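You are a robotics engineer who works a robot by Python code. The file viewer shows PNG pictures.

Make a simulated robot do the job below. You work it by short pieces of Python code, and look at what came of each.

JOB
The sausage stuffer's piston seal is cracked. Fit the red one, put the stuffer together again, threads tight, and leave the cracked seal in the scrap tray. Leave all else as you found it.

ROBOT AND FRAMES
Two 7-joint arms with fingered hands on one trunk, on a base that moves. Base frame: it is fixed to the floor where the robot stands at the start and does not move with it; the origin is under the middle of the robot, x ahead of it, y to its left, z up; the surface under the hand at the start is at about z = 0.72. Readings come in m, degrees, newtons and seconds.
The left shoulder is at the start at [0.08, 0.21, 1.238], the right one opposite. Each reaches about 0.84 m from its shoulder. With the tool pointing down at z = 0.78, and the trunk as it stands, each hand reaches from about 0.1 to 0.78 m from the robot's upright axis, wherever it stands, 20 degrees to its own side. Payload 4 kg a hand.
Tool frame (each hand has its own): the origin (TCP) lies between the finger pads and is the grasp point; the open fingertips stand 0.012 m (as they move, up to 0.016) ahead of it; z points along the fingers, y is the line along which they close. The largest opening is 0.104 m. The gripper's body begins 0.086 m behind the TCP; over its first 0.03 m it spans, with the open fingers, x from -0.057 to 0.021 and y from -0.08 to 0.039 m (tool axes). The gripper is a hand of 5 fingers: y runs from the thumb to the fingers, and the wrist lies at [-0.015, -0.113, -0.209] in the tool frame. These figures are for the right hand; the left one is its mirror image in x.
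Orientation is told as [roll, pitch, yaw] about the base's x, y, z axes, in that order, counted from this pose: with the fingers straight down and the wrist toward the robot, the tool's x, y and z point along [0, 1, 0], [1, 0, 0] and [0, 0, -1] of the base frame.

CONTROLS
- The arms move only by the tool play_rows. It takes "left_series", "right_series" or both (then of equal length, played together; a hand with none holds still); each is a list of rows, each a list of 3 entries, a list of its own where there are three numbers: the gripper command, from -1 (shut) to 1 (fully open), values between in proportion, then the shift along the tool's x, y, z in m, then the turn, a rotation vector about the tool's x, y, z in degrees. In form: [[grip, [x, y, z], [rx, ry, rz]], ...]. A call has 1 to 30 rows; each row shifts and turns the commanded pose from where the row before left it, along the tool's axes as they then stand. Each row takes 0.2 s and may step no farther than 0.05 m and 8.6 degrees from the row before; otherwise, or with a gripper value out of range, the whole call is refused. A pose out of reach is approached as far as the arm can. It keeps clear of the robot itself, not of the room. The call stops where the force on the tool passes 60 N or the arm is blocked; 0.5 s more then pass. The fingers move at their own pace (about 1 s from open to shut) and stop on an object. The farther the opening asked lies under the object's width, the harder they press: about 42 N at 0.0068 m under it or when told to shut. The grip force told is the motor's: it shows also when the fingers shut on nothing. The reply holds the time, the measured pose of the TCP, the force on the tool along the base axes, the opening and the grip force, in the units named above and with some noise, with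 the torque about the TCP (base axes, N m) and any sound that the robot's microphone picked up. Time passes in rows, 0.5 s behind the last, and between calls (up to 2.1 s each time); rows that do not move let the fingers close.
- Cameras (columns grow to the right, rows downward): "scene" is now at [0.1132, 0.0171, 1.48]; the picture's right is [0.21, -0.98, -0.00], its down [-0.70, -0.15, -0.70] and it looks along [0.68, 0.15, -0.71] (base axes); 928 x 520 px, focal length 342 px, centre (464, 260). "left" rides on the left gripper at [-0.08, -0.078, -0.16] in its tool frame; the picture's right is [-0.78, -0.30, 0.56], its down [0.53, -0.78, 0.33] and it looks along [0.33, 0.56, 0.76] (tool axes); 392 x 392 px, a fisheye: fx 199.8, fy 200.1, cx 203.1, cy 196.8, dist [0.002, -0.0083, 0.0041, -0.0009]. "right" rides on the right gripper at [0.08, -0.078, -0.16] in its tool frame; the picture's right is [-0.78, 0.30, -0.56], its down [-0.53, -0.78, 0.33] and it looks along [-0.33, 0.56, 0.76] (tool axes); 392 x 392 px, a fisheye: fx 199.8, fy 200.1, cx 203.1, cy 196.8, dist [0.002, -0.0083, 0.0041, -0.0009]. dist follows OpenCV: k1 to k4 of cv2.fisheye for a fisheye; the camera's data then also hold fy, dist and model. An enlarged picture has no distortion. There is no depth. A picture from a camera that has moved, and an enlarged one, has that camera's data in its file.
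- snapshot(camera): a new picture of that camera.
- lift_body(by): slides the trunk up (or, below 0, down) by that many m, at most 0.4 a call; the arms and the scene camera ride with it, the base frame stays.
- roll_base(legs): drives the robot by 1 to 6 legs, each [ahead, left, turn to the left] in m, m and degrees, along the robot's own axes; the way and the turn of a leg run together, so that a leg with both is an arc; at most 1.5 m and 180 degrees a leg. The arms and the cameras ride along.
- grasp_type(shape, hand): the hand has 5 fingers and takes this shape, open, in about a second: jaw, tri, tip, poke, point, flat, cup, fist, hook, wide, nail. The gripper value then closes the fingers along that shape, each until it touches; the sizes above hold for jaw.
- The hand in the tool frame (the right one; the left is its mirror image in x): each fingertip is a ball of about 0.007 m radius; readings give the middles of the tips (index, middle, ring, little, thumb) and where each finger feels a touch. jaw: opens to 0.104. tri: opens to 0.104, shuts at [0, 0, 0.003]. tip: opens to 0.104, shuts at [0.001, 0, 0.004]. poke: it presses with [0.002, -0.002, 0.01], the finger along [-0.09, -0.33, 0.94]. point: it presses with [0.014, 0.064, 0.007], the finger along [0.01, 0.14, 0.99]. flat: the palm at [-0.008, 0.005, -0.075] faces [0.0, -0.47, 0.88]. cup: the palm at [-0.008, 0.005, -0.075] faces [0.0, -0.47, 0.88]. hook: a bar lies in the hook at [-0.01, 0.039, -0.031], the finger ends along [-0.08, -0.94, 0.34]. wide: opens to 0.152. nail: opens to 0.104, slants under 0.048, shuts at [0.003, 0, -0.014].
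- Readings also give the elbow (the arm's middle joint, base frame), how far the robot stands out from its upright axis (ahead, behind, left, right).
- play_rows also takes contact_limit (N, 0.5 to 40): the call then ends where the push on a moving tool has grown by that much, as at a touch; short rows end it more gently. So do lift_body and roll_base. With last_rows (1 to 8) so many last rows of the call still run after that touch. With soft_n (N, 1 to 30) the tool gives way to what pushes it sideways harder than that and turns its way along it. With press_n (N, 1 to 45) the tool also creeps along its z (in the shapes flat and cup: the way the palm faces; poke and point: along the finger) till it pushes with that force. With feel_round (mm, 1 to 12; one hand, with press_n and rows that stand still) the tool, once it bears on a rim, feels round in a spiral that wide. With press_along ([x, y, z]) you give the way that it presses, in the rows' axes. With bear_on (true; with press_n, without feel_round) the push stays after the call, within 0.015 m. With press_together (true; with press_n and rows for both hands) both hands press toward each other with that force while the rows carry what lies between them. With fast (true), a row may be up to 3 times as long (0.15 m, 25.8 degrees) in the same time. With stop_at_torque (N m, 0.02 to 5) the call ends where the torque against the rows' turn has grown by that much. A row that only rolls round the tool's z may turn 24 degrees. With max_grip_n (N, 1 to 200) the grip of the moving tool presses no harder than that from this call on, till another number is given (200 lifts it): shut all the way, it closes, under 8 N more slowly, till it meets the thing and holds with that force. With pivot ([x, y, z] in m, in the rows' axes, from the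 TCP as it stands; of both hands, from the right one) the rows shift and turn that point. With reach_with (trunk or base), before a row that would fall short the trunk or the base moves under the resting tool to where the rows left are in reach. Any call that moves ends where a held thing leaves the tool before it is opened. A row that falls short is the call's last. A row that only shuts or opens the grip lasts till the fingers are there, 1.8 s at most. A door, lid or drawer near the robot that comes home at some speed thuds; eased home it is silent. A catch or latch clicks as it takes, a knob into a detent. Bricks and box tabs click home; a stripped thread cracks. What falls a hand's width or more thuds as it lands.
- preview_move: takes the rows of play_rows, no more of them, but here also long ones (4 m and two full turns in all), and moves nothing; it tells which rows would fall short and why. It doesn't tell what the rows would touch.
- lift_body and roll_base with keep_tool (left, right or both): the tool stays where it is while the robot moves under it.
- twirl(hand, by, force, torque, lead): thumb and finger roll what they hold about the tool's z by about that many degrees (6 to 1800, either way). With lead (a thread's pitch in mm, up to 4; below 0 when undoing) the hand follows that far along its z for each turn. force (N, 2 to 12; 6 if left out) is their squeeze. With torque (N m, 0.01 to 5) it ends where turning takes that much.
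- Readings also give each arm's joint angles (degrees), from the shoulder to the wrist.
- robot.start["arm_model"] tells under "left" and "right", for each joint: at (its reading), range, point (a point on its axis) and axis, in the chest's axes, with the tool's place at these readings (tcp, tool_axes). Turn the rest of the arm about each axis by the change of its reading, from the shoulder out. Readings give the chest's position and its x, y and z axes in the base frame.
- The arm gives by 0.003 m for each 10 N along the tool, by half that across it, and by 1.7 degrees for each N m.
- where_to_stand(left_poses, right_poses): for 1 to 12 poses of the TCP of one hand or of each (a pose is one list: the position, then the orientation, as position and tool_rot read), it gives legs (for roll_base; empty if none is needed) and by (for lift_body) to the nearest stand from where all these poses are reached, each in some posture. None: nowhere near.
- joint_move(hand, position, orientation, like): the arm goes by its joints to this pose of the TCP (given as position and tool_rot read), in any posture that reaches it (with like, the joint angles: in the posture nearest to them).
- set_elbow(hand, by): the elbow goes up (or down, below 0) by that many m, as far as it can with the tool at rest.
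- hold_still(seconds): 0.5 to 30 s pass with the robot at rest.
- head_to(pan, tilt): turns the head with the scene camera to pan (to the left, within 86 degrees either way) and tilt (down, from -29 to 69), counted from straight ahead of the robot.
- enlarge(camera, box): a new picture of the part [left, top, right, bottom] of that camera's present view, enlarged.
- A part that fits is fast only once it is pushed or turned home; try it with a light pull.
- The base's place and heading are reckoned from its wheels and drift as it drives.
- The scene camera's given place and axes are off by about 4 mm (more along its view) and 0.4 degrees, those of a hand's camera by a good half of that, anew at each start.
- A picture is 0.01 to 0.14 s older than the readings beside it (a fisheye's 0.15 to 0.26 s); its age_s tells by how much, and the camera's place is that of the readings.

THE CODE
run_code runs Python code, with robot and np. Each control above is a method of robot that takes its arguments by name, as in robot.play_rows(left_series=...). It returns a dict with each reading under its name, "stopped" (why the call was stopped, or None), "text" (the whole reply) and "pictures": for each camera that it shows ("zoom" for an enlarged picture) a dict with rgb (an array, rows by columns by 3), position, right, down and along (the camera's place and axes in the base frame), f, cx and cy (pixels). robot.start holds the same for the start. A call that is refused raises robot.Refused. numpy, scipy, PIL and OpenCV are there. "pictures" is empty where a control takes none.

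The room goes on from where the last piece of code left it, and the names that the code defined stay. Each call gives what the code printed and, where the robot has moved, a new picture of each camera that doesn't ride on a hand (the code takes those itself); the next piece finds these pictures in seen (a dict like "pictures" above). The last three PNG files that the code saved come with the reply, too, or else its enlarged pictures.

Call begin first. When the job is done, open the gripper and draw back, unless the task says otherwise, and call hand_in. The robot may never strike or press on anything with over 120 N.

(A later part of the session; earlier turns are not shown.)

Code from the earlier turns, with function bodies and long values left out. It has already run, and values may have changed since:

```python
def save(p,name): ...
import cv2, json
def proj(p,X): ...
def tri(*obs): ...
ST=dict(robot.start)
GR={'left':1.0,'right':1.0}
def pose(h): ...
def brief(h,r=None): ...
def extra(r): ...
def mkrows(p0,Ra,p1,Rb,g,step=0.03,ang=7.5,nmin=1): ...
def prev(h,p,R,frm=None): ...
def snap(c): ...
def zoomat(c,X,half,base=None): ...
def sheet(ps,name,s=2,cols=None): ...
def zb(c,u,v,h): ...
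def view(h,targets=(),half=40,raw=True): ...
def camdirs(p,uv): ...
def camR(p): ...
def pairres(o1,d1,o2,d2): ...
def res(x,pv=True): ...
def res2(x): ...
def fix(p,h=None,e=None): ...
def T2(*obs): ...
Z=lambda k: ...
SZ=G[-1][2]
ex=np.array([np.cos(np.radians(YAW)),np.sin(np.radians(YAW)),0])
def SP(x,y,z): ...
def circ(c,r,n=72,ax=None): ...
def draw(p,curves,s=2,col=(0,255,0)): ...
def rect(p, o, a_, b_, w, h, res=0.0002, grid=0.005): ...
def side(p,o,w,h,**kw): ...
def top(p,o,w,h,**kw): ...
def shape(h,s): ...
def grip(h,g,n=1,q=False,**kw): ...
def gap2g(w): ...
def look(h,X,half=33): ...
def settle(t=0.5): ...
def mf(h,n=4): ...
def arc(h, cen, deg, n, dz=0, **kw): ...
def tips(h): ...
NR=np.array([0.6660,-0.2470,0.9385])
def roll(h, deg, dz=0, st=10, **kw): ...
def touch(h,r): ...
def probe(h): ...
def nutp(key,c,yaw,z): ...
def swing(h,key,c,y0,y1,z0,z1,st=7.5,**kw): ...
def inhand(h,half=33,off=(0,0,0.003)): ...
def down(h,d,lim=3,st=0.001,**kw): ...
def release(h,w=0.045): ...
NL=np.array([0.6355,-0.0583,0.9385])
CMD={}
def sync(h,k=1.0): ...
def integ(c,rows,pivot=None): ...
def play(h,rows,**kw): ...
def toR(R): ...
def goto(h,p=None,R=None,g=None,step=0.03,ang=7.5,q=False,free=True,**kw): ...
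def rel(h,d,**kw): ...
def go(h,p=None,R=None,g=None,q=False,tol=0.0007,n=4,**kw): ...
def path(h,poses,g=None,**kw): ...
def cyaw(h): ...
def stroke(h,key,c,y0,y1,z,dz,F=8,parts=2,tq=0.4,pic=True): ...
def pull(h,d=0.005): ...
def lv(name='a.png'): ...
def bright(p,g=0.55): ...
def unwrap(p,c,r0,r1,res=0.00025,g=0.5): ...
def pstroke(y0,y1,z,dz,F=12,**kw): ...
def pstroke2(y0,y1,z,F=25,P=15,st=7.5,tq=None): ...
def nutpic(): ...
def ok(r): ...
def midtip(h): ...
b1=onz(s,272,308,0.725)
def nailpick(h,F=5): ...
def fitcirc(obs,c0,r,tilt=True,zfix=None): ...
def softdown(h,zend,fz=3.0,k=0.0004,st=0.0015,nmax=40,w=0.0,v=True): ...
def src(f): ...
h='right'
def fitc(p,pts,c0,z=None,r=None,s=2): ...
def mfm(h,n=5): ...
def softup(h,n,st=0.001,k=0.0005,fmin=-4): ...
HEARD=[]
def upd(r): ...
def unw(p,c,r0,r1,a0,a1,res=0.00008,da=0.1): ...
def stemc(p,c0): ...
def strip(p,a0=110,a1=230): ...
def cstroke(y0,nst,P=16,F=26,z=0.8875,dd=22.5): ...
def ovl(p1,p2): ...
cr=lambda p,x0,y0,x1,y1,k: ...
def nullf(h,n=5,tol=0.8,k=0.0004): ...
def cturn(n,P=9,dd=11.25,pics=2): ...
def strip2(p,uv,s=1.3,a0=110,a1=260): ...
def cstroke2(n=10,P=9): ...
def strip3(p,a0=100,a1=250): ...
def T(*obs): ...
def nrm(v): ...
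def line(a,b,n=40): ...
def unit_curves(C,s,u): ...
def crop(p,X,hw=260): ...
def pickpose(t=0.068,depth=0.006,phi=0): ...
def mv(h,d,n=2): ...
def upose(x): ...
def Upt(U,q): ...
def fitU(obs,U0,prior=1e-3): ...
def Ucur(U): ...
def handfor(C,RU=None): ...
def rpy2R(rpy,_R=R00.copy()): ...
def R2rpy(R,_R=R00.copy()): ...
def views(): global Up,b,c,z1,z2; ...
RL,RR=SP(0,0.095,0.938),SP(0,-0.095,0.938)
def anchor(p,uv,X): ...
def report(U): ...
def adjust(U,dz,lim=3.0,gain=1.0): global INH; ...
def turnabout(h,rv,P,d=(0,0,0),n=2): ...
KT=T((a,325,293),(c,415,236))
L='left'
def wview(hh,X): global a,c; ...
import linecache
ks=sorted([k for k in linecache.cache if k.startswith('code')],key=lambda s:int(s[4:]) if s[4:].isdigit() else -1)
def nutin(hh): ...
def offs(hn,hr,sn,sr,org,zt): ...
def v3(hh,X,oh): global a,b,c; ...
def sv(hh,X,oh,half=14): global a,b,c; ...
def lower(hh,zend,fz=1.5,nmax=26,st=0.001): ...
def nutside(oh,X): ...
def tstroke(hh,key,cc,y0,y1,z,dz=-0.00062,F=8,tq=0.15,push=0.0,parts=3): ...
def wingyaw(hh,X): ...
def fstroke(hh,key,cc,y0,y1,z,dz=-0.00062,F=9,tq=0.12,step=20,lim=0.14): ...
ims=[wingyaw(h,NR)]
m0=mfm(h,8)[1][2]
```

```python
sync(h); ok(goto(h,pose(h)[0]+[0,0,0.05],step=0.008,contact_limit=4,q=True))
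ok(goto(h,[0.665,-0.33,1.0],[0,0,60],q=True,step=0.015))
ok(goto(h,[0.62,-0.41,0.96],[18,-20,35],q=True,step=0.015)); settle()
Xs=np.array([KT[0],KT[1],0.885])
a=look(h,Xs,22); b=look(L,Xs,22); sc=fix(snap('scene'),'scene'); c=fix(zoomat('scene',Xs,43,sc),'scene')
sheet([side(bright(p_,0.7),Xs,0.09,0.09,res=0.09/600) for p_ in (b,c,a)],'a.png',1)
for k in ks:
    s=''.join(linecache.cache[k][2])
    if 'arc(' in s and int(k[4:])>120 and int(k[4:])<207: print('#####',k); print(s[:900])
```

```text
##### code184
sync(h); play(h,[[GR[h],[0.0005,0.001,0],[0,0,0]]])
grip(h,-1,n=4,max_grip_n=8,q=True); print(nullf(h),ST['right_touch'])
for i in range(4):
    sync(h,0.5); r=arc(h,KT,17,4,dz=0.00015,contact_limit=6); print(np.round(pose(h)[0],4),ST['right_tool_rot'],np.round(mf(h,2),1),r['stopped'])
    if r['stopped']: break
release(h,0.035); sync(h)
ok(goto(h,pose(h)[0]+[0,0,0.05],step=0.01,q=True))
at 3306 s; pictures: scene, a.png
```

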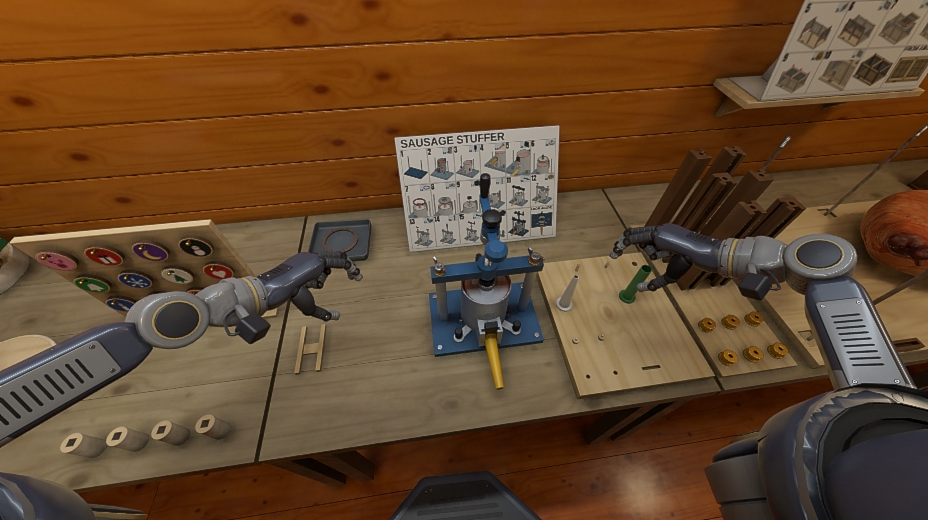

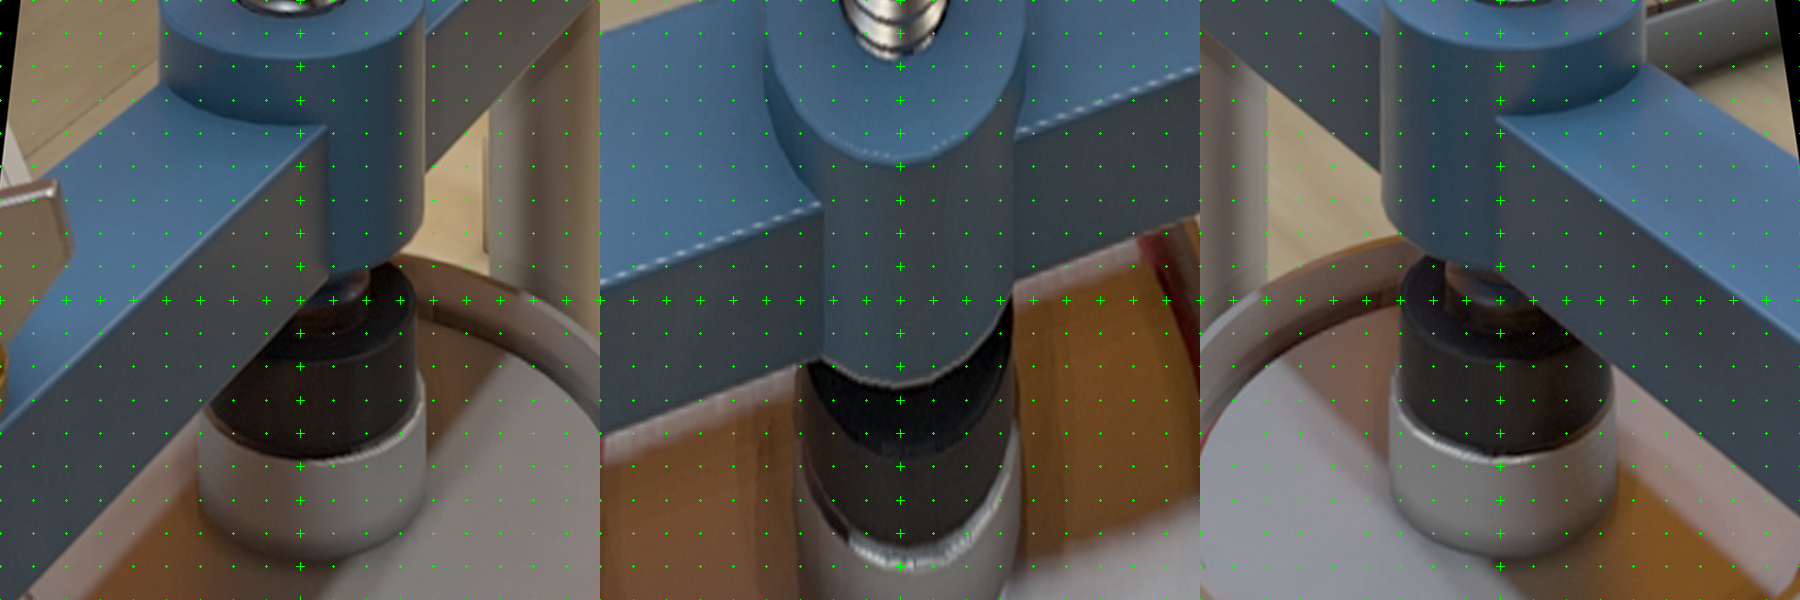

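```python
Xb=SP(-0.04,0,0.79)
a=look(h,Xb,50); b=look(L,Xb,50); sc=fix(snap('scene'),'scene'); c=fix(zoomat('scene',Xb,70,sc),'scene')
sheet([bright(b,0.7),bright(a,0.7)],'a.png',2); save(bright(c,0.7),'b.png')
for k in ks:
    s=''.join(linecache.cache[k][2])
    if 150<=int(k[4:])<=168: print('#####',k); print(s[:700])
```

```text
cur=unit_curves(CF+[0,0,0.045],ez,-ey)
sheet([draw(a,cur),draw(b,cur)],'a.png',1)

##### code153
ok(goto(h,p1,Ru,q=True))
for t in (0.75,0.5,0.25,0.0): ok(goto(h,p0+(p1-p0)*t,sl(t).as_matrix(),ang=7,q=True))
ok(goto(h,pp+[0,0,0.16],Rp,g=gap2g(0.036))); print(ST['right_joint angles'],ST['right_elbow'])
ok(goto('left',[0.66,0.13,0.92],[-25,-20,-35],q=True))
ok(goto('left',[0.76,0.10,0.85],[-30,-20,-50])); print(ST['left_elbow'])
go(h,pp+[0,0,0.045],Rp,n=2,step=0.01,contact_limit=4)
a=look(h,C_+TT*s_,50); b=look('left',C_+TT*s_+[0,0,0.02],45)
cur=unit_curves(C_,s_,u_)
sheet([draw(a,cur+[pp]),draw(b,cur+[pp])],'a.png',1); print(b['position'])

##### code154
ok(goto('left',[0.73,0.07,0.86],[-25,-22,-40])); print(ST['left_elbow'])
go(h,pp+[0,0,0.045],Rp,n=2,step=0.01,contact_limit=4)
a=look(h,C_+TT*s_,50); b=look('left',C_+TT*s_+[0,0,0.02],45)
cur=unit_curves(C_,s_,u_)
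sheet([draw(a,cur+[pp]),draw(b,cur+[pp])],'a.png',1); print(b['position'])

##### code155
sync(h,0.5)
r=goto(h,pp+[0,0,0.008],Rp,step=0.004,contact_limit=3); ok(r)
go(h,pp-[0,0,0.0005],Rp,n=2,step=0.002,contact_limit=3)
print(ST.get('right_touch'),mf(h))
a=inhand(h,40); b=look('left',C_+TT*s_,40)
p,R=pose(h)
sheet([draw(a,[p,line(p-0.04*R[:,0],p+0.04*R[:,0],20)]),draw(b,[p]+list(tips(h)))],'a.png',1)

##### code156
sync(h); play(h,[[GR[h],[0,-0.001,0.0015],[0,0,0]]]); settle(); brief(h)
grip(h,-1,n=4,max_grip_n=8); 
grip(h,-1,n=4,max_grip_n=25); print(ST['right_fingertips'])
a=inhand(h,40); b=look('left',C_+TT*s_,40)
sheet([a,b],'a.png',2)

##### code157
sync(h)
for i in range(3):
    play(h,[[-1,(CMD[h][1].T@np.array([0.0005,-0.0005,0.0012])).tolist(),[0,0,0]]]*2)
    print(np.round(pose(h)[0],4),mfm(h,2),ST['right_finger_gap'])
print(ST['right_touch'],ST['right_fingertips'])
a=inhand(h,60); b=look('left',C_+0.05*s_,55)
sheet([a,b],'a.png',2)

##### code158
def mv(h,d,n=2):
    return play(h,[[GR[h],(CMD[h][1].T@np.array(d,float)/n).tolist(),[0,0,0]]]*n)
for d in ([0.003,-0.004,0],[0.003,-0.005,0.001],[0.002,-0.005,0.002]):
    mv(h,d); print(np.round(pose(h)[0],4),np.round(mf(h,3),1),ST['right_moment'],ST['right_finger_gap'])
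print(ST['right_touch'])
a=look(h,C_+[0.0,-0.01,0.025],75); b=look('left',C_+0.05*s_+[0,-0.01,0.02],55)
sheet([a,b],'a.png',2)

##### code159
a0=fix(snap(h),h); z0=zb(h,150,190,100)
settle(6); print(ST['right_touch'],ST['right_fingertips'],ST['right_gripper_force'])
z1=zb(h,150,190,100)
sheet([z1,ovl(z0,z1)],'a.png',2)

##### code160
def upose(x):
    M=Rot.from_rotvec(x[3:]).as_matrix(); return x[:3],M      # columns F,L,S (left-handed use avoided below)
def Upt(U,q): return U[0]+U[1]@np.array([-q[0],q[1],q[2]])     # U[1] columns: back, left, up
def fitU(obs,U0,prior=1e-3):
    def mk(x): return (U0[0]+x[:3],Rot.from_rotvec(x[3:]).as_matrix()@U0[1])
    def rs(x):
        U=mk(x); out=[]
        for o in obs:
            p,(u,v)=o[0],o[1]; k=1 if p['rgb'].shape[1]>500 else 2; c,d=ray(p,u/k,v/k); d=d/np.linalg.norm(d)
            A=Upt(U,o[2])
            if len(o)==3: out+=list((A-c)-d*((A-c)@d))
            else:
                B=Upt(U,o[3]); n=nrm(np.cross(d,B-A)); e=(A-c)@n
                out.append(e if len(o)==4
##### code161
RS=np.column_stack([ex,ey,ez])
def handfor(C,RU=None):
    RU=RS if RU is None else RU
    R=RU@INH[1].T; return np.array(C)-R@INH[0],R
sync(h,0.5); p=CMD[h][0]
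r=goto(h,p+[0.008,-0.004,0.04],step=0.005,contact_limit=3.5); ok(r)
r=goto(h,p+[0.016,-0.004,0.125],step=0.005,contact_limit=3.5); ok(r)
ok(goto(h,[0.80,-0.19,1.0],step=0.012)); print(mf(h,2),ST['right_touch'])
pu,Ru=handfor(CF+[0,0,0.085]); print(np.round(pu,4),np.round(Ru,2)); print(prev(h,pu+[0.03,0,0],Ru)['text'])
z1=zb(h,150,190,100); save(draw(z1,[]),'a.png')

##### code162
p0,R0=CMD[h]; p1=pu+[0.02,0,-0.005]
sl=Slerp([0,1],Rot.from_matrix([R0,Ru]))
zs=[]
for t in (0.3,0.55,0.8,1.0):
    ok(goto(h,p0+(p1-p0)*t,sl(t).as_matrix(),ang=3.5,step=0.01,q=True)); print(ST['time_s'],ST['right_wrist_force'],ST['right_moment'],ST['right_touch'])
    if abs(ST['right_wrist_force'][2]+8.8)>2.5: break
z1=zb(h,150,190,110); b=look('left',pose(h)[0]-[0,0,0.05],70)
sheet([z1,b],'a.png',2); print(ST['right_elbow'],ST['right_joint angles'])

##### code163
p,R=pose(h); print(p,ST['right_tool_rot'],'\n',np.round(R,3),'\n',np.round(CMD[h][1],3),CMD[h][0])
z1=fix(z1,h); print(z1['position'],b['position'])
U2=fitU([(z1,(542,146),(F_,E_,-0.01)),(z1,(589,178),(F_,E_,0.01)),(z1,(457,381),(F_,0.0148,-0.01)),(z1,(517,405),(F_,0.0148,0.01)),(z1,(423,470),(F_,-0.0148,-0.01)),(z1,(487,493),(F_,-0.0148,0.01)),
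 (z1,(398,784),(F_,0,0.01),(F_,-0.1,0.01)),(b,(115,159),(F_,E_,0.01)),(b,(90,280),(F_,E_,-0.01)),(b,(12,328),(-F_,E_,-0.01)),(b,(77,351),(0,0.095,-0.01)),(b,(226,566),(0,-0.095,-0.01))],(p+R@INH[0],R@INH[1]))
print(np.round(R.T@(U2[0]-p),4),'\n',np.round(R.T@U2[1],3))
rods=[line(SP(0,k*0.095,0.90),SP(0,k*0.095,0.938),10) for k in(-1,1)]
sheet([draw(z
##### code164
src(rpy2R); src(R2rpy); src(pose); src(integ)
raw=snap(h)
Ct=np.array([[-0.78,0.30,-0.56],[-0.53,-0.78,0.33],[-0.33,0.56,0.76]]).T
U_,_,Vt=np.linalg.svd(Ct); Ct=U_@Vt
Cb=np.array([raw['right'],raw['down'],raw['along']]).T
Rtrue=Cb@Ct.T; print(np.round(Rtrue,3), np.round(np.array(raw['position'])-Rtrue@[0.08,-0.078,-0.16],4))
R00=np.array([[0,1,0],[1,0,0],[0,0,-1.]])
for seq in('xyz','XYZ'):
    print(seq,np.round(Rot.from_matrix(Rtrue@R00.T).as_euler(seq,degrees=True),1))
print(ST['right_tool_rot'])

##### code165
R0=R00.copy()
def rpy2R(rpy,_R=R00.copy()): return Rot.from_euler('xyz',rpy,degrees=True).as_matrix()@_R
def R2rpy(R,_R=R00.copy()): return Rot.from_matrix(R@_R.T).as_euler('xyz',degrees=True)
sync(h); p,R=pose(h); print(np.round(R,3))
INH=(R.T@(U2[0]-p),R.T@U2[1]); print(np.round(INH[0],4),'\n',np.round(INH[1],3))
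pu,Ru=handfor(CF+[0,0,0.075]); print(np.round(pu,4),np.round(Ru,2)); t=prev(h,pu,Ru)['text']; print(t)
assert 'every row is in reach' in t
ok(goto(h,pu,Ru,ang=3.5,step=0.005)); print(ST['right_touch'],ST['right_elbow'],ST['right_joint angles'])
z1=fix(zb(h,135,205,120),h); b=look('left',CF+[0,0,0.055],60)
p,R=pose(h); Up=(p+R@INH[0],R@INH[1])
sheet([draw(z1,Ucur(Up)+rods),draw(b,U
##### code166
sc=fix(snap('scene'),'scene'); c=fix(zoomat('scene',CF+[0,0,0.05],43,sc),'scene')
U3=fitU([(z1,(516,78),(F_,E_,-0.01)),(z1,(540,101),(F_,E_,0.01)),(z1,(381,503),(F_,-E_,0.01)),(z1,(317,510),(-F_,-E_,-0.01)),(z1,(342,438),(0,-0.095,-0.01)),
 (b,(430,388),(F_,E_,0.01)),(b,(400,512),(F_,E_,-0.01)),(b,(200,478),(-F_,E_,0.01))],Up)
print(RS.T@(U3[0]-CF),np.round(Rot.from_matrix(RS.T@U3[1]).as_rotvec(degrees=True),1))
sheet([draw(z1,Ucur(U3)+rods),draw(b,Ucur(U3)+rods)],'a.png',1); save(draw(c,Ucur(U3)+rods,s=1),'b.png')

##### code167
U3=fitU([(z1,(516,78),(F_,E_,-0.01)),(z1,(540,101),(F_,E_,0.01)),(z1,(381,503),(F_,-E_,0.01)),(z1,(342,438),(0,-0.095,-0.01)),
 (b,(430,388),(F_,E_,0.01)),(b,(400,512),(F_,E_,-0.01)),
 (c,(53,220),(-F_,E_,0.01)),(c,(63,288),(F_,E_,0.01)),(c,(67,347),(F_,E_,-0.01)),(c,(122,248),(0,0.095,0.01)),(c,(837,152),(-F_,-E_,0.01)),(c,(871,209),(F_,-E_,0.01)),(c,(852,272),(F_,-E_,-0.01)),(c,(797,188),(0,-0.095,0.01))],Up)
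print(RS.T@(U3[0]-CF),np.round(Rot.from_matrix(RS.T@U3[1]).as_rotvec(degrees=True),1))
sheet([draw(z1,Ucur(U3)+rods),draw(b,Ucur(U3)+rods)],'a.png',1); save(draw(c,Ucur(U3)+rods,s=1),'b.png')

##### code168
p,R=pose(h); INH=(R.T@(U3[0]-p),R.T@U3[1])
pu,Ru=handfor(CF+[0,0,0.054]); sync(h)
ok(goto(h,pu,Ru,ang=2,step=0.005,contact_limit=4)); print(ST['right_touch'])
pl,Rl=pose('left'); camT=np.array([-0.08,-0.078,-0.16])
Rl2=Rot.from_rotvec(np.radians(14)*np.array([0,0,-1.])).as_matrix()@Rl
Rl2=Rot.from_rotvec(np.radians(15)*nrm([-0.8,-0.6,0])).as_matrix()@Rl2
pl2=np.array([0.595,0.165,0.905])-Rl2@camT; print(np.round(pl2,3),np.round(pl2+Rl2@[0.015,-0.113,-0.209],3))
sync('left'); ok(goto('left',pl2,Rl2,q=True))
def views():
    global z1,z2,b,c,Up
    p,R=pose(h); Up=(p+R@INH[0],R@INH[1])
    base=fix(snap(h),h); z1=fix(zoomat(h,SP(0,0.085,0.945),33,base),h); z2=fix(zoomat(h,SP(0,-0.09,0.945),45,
at 3306 s; pictures: a.png, b.png
```

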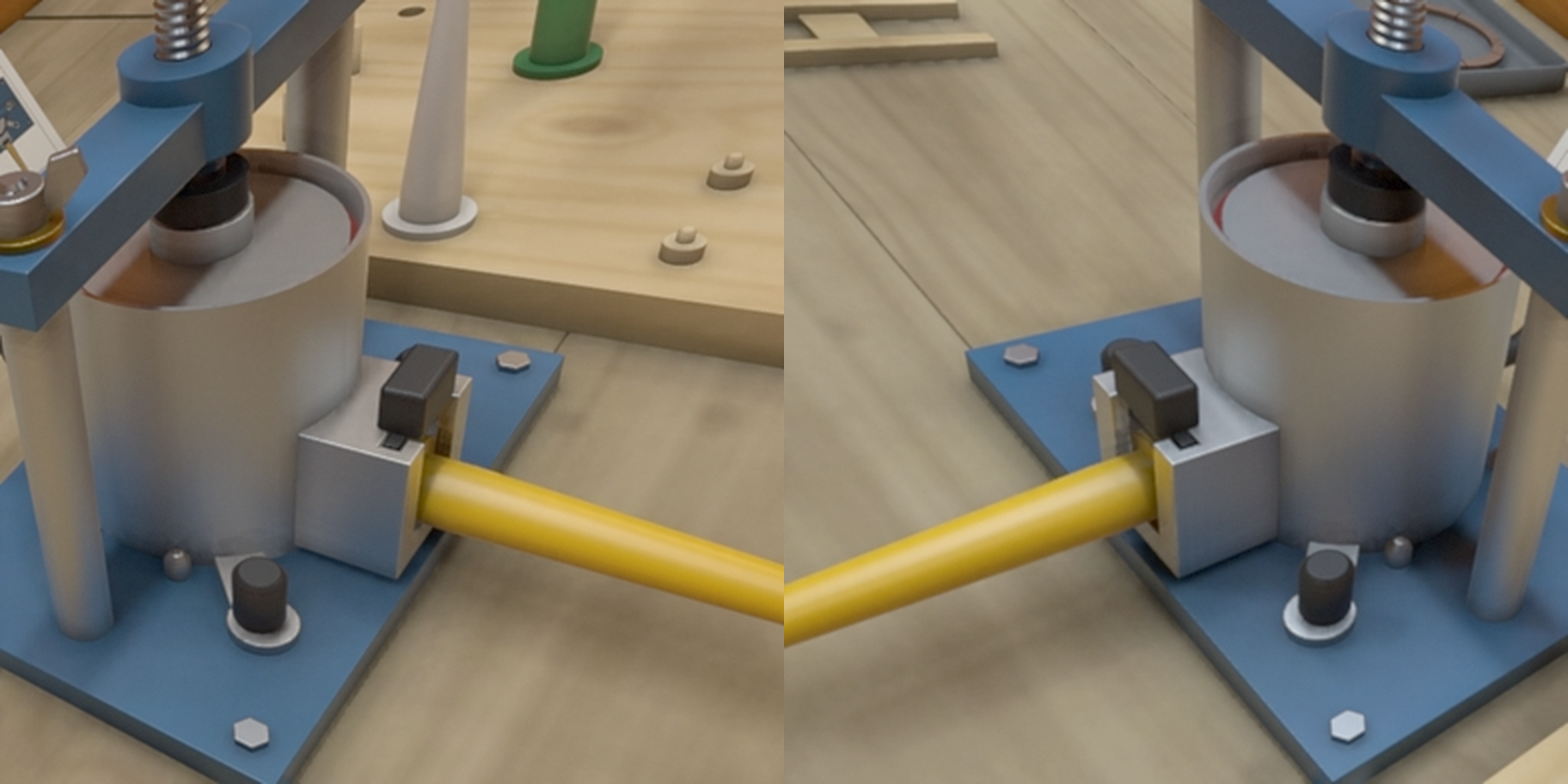

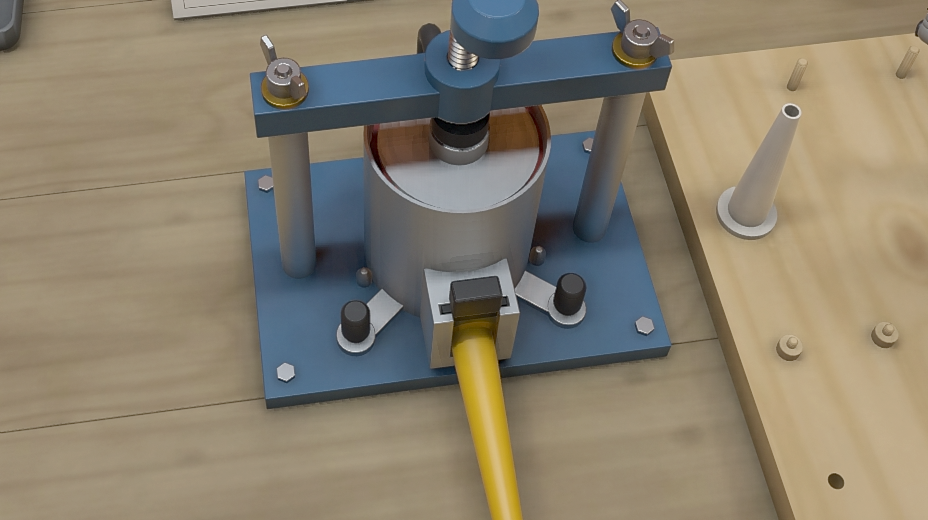

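```python
Xs=np.array([KT[0],KT[1],0.93])
a=look(h,Xs,55); b=look(L,Xs,55); c=fix(zoomat('scene',Xs,70,sc),'scene')
sheet([side(bright(p_,0.7),Xs,0.12,0.2,res=0.0002,grid=0.01) for p_ in (b,c,a)],'a.png',1)
print(SZ['position'],SZ['rgb'].shape,c['position'])
c2=fix(zoomat('scene',SP(-0.03,0,0.74),60,sc),'scene')
sheet([top(bright(p_,0.7),SP(-0.03,0,0.733),0.24,0.16,res=0.0003,grid=0.01) for p_ in (SZ,c2)],'b.png',1)
```

```text
[ 0.2377 -0.11    1.4693] (520, 928, 3) [ 0.2374 -0.1099  1.4587]
at 3306 s; pictures: a.png, b.png
```

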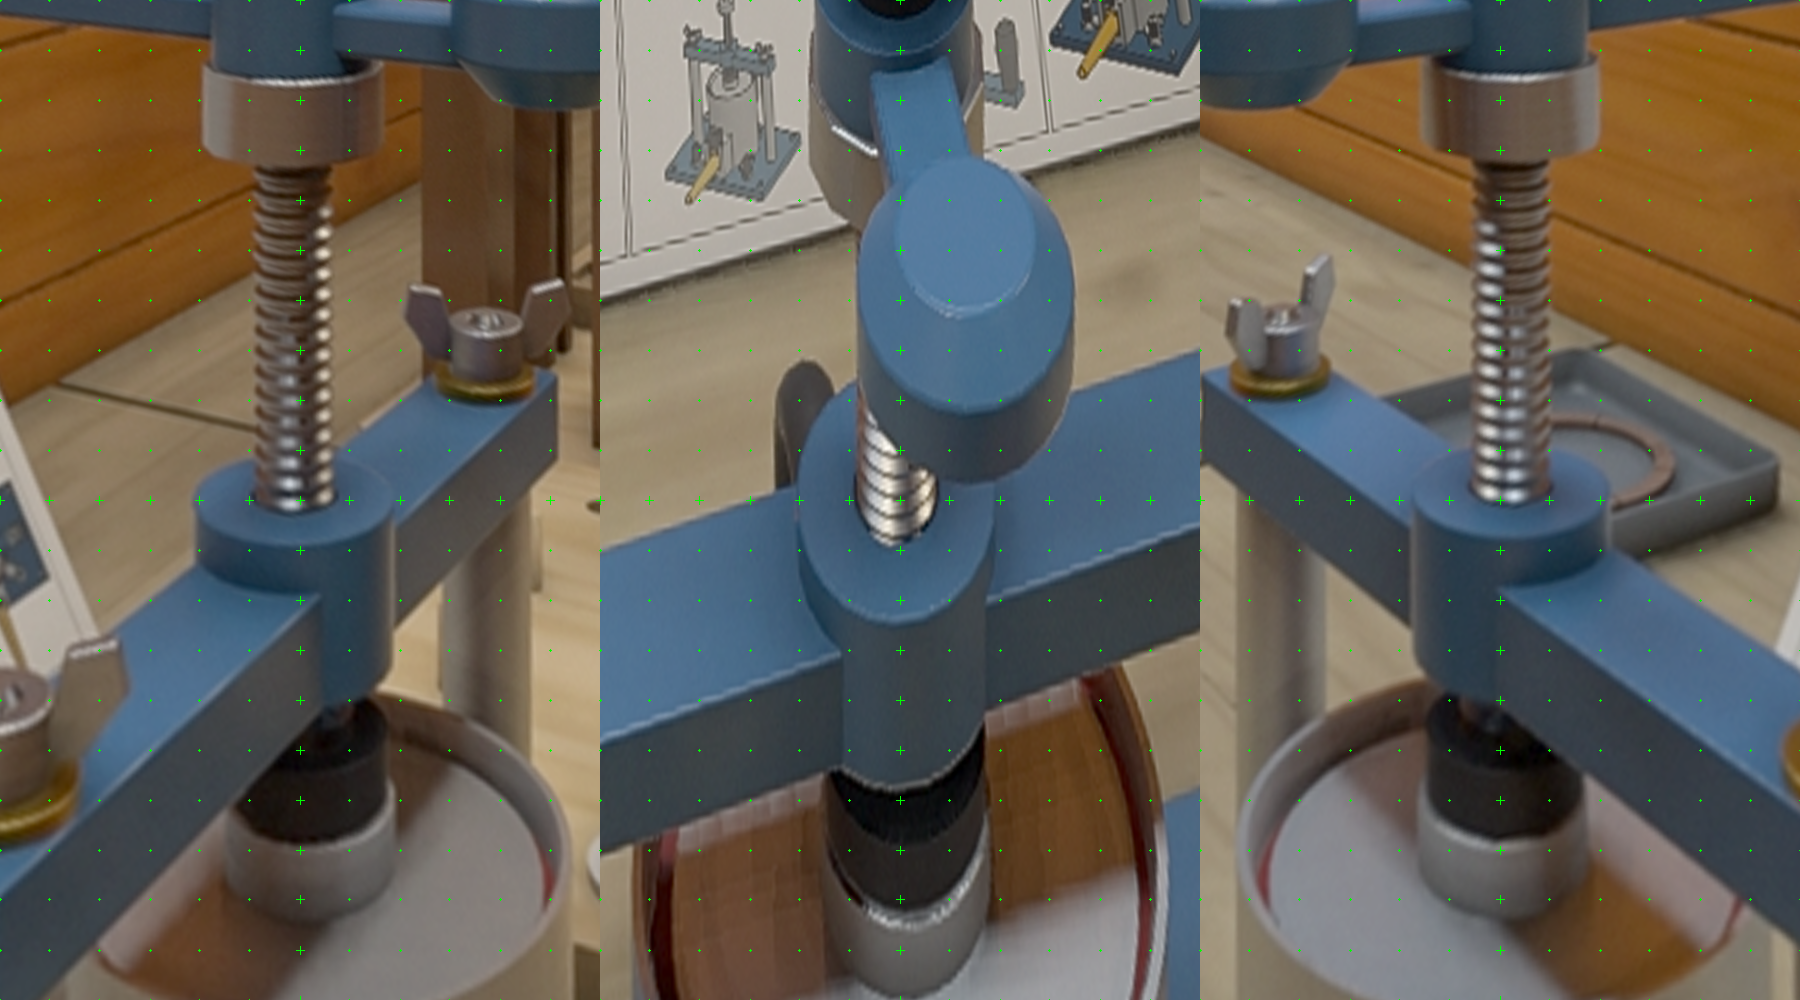

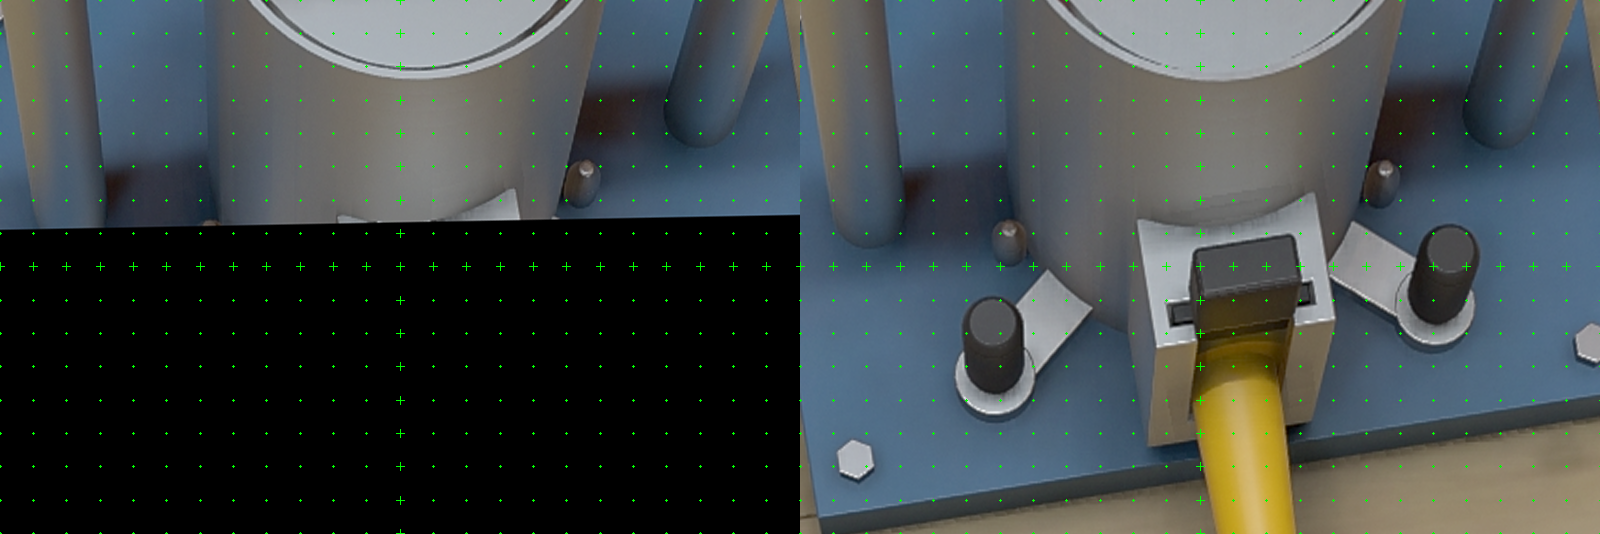

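```python
Rp=toR([0,-52,9]); pp=SP(-0.10,0,0.832)
grip(h,-1,n=1,max_grip_n=15,q=True)
t=prev(h,pp+[-0.03,-0.05,0.06],Rp)['text']; print(t)
ok(goto(h,[0.53,-0.27,0.92],toR([0,-40,15]),q=True,step=0.02)); print(ST['right_elbow'],ST['right_joint angles'])
print(prev(h,pp,Rp)['text'])
```

```text
every row is in reach
right fingertips at the last pose, as now bent (base frame): [[0.527, -0.209, 0.893], [0.529, -0.227, 0.892], [0.479, -0.251, 0.921], [0.475, -0.262, 0.924], [0.522, -0.219, 0.887]]
[0.1793, -0.0768, 1.0475] [85.1, -50.3, -22.3, 125.9, 62.7, -73.3, -98.4]
every row is in reach
right fingertips at the last pose, as now bent (base frame): [[0.553, -0.159, 0.833], [0.554, -0.176, 0.833], [0.5, -0.202, 0.871], [0.496, -0.214, 0.872], [0.549, -0.167, 0.83]]
at 3312 s; pictures: scene
```

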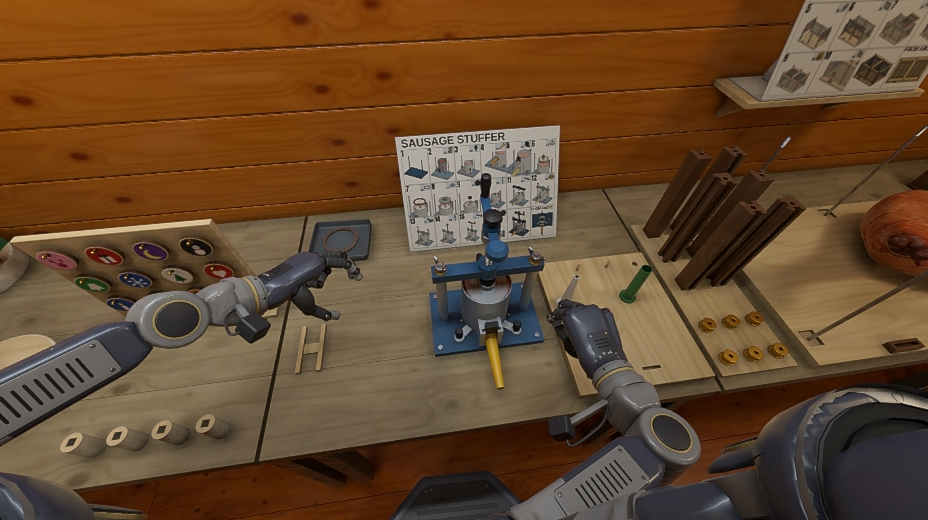

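```python
ok(goto(h,pp+[0,0,0.02],Rp,q=True,step=0.01,ang=4,contact_limit=5))
go(h,pp+0.012*ex,Rp,step=0.005,n=1,contact_limit=4); print(ST['right_elbow'],ST['right_joint angles'])
b0=look(L,SP(-0.05,0,0.80),45); B0=look(L,SP(-0.06,0.03,0.765),22); B1=look(L,SP(0,0,0.885),22)
save(draw(bright(b0,0.7),[]),'a.png')
```

```text
right t 3320.6 p [0.5625, -0.1671, 0.8301] rot [0.1, -51.9, 8.8] F [-0.1, 0.9, -0.3] M [0.01, -0.02, -0.02] gap 0.0 gf 15.6 stop: None
   err mm [-0.8 -1.3 -1.9] iters 1
[0.18, -0.0603, 1.0735] [85.3, -56.1, -24.5, 93.9, 89.1, -63.6, -142.0]
at 3321 s; pictures: scene, a.png
```

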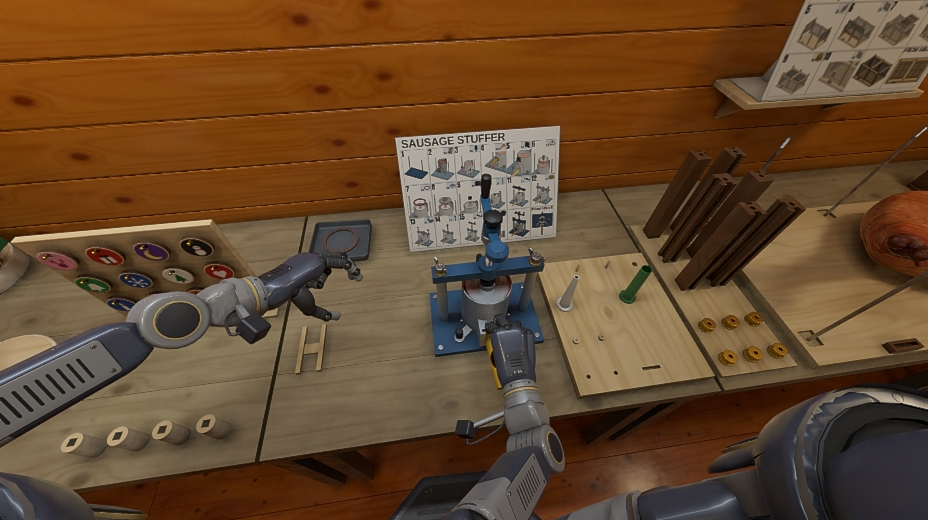

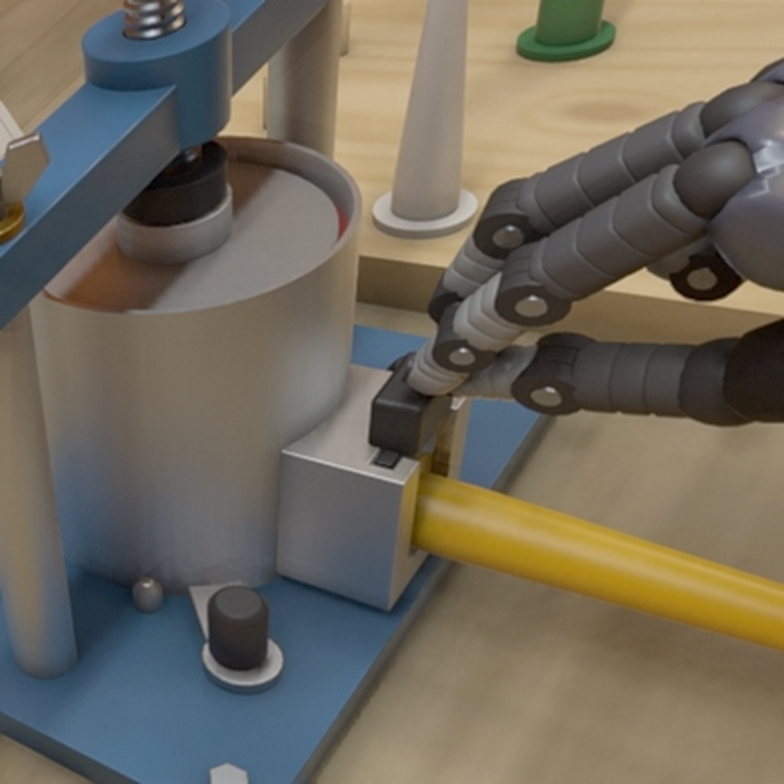

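```python
sync(h); r=play(h,[[GR[h],(CMD[h][1].T@(ex*0.0015)).tolist(),[0,0,0]]]*20,contact_limit=2.5); brief(h,r); print(ST['right_touch'])
def shift(A,B,box):
    l,t_,r_,b_=box; g0=cv2.cvtColor(A['rgb'],cv2.COLOR_RGB2GRAY).astype(np.float32); g1=cv2.cvtColor(B['rgb'],cv2.COLOR_RGB2GRAY).astype(np.float32)
    tm=g0[t_:b_,l:r_]; m=cv2.matchTemplate(g1[max(t_-20,0):b_+20,max(l-20,0):r_+20],tm,cv2.TM_CCOEFF_NORMED); _,_,_,(x,y)=cv2.minMaxLoc(m)
    def sub(v,i): 
        return i+0.5*(v[i-1]-v[i+1])/(v[i-1]-2*v[i]+v[i+1]) if 0<i<len(v)-1 else i
    return np.array([sub(m[y],x)-min(20,l),sub(m[:,x],y)-min(20,t_)])
b0=look(L,SP(-0.05,0,0.80),45)
def bshift():
    global b1
    b1=look(L,SP(-0.05,0,0.80),45)
    ref=shift(b0,b1,(98,300,148,350)); blk=shift(b0,b1,(135,262,212,310)); hub=shift(b0,b1,(56,100,118,135)); ref2=shift(b0,b1,(40,22,118,70))
    return np.round(blk-ref,2),np.round(hub-ref2,2)
print('px per mm',proj(b0,SP(-0.069,0.024,0.76))-proj(b0,SP(-0.07,0.024,0.76)))
for i in range(12):
    mv(h,ex*0.001,1); f=mf(h,3); s_=bshift(); print(np.round(pose(h)[0],4),np.round(f,1),s_)
    if -f[0]>14 or s_[0][0]<-1.8: break
save(draw(bright(b1,0.7),[]),'a.png')
```

```text
HEARD pop
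right t 3321.7 p [0.5631, -0.1643, 0.8313] rot [0.2, -51.9, 8.8] F [0.4, 0.1, 1.0] M [-0.01, -0.03, 0.0] gap 0.0 gf 10.8 stop: stopped in row 3 (right hand): the force on the tool changed by as much as was asked; the commanded pose now lies on the row's line, as far along as the tool got
[[0.0054, 0.0052, 0.0037], [-0.0119, 0.0085, 0.0035], None, None, [-0.0013, -0.0087, 0.004]]
px per mm [-1.6368 -0.5219]
[ 0.5636 -0.1649  0.8308] [-0.1 -0.1  0.1] (array([-0.  , -0.02], dtype=float32), array([ 0.1 , -0.01], dtype=float32))
[ 0.5659 -0.1643  0.8308] [ 0.1  0.3 -0.1] (array([ 0.01, -0.01], dtype=float32), array([ 0.11, -0.03], dtype=float32))
[ 0.566  -0.164   0.8305] [-0.1  0.  -0.1] (array([ 0.02, -0.01], dtype=float32), array([ 0.11, -0.04], dtype=float32))
[ 0.5668 -0.1655  0.8305] [-0.1  0.1  0. ] (array([ 0.01, -0.03], dtype=float32), array([0.12, 0.  ], dtype=float32))
[ 0.5692 -0.1639  0.8319] [ 0.1  0.1 -0.2] (array([ 0.01, -0.02], dtype=float32), array([ 0.11, -0.  ], dtype=float32))
[ 0.5702 -0.1638  0.8311] [ 0.   0.3 -0.2] (array([-0., -0.], dtype=float32), array([ 0.09, -0.  ], dtype=float32))
[ 0.5705 -0.1654  0.8316] [-0.  -0.3 -0.2] (array([ 0.01, -0.03], dtype=float32), array([ 0.13, -0.02], dtype=float32))
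[ 0.5721 -0.1655  0.8302] [-0.2  0.4  0.2] (array([ 0.  , -0.02], dtype=float32), array([ 0.1 , -0.03], dtype=float32))
[ 0.572  -0.1647  0.8313] [ 0.2  0.4 -0. ] (array([ 0.01, -0.01], dtype=float32), array([ 0.1 , -0.02], dtype=float32))
[ 0.5744 -0.1633  0.8318] [ 0.2 -0.2  0.1] (array([ 0.  , -0.02], dtype=float32), array([0.1, 0. ], dtype=float32))
[ 0.5738 -0.163   0.8312] [ 0.1 -0.   0.2] (array([0.  , 0.03], dtype=float32), array([ 0.01, -0.01], dtype=float32))
[ 0.5756 -0.1637  0.8306] [ 0.2  0.2 -0.3] (array([-0.01, -0.01], dtype=float32), array([ 0.12, -0.02], dtype=float32))
at 3337 s; pictures: scene, a.png
```

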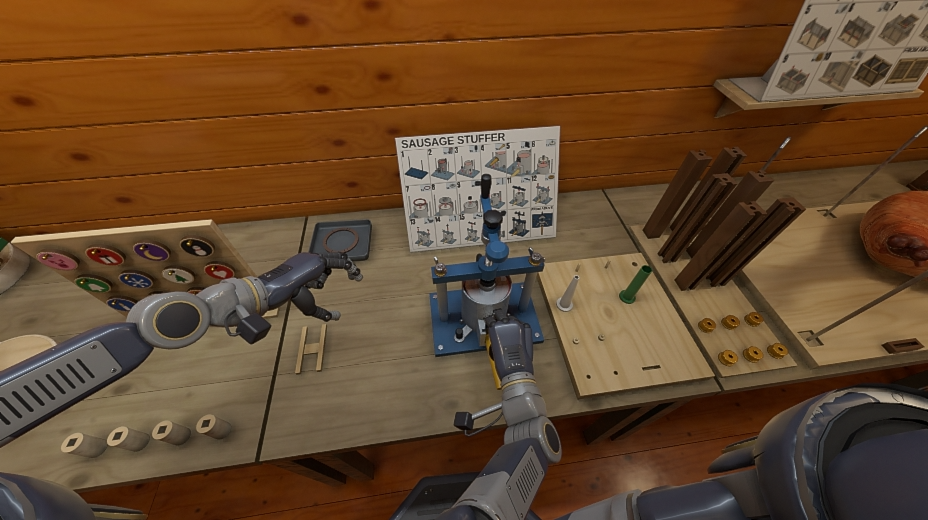

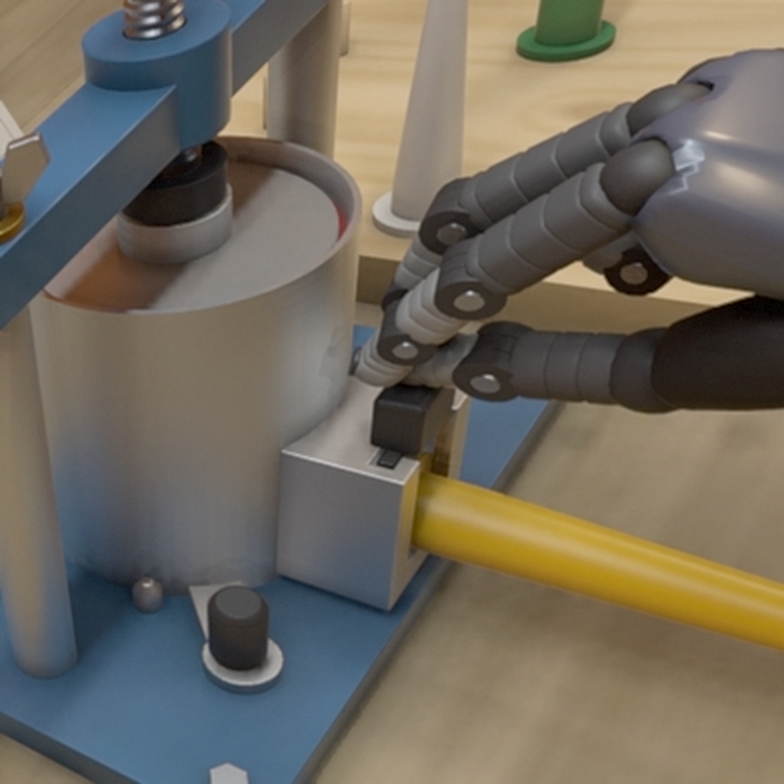

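```python
print(HEARD); 
B0n=look(L,SP(-0.06,0.03,0.765),22); B1n=look(L,SP(0,0,0.885),22)
sheet([bright(B0,0.7),bright(B0n,0.7),ovl(B0,B0n),bright(B1,0.7),bright(B1n,0.7),ovl(B1,B1n)],'a.png',1.4,3)
sn=fix(snap('scene'),'scene'); save(ovl(sc,sn),'b.png')
print(ST['text'][:1500])
```

```text
[(3321.7, 'pop')]
time_s: 3337.1
left_position: [0.5607, 0.1054, 0.9504]
left_tool_rot: [-19.9, -19.7, -20.9]
left_wrist_force: [0.4, 0.3, -0.9]
left_mean force: [-0.15, -0.19, -0.05]
left_moment: [0.02, 0.0, 0.03]
left_finger_gap: 0.057
left_gripper_force: 0.0
left_shape: tri
left_fingertips: [[-0.0092, 0.036, 0.0041], [0.0083, 0.0356, 0.0043], [0.0245, -0.006, -0.0554], [0.0367, -0.008, -0.0619], [-0.0001, -0.0369, 0.0025]]
left_joint angles: [81.0, 79.3, -113.7, 111.2, 103.5, -15.5, -15.1]
left_elbow: [0.1857, 0.4013, 1.1757]
right_position: [0.5756, -0.1637, 0.8306]
right_tool_rot: [0.1, -51.9, 8.8]
right_wrist_force: [-0.3, 0.3, -0.4]
right_mean force: [0.15, 0.25, -0.32]
right_moment: [0.0, -0.02, -0.02]
right_finger_gap: 0.0
right_gripper_force: 15.4
right_shape: tri
right_fingertips: [[0.0102, 0.0039, 0.0041], [-0.0093, 0.0006, 0.0018], [-0.0254, -0.0037, -0.065], [-0.037, -0.0058, -0.0713], [0.0006, -0.0003, 0.0013]]
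right_joint angles: [85.3, -54.9, -27.4, 92.7, 89.5, -60.8, -142.1]
right_elbow: [0.1761, -0.0615, 1.066]
right joints allow a turn about the tool's z of: [70.0, -270.0]
trunk travel left (down, up): [-0.601, 0.239]
robot x, y, heading: [0.1303, -0.1126, 5.9]
stands out: [0.51, 0.27, 0.575, 0.286]
chest position: [0.1334, -0.1109, 1.2258]
chest axes: [[0.9946, 0.1039, -0.0015], [-0.1039, 0.9946, -0.0015], [0.0013, 0.0016, 1.0]]
head pan, tilt: [-5.1, 52.0]
at 3337 s; pictures: a.png, b.png
```

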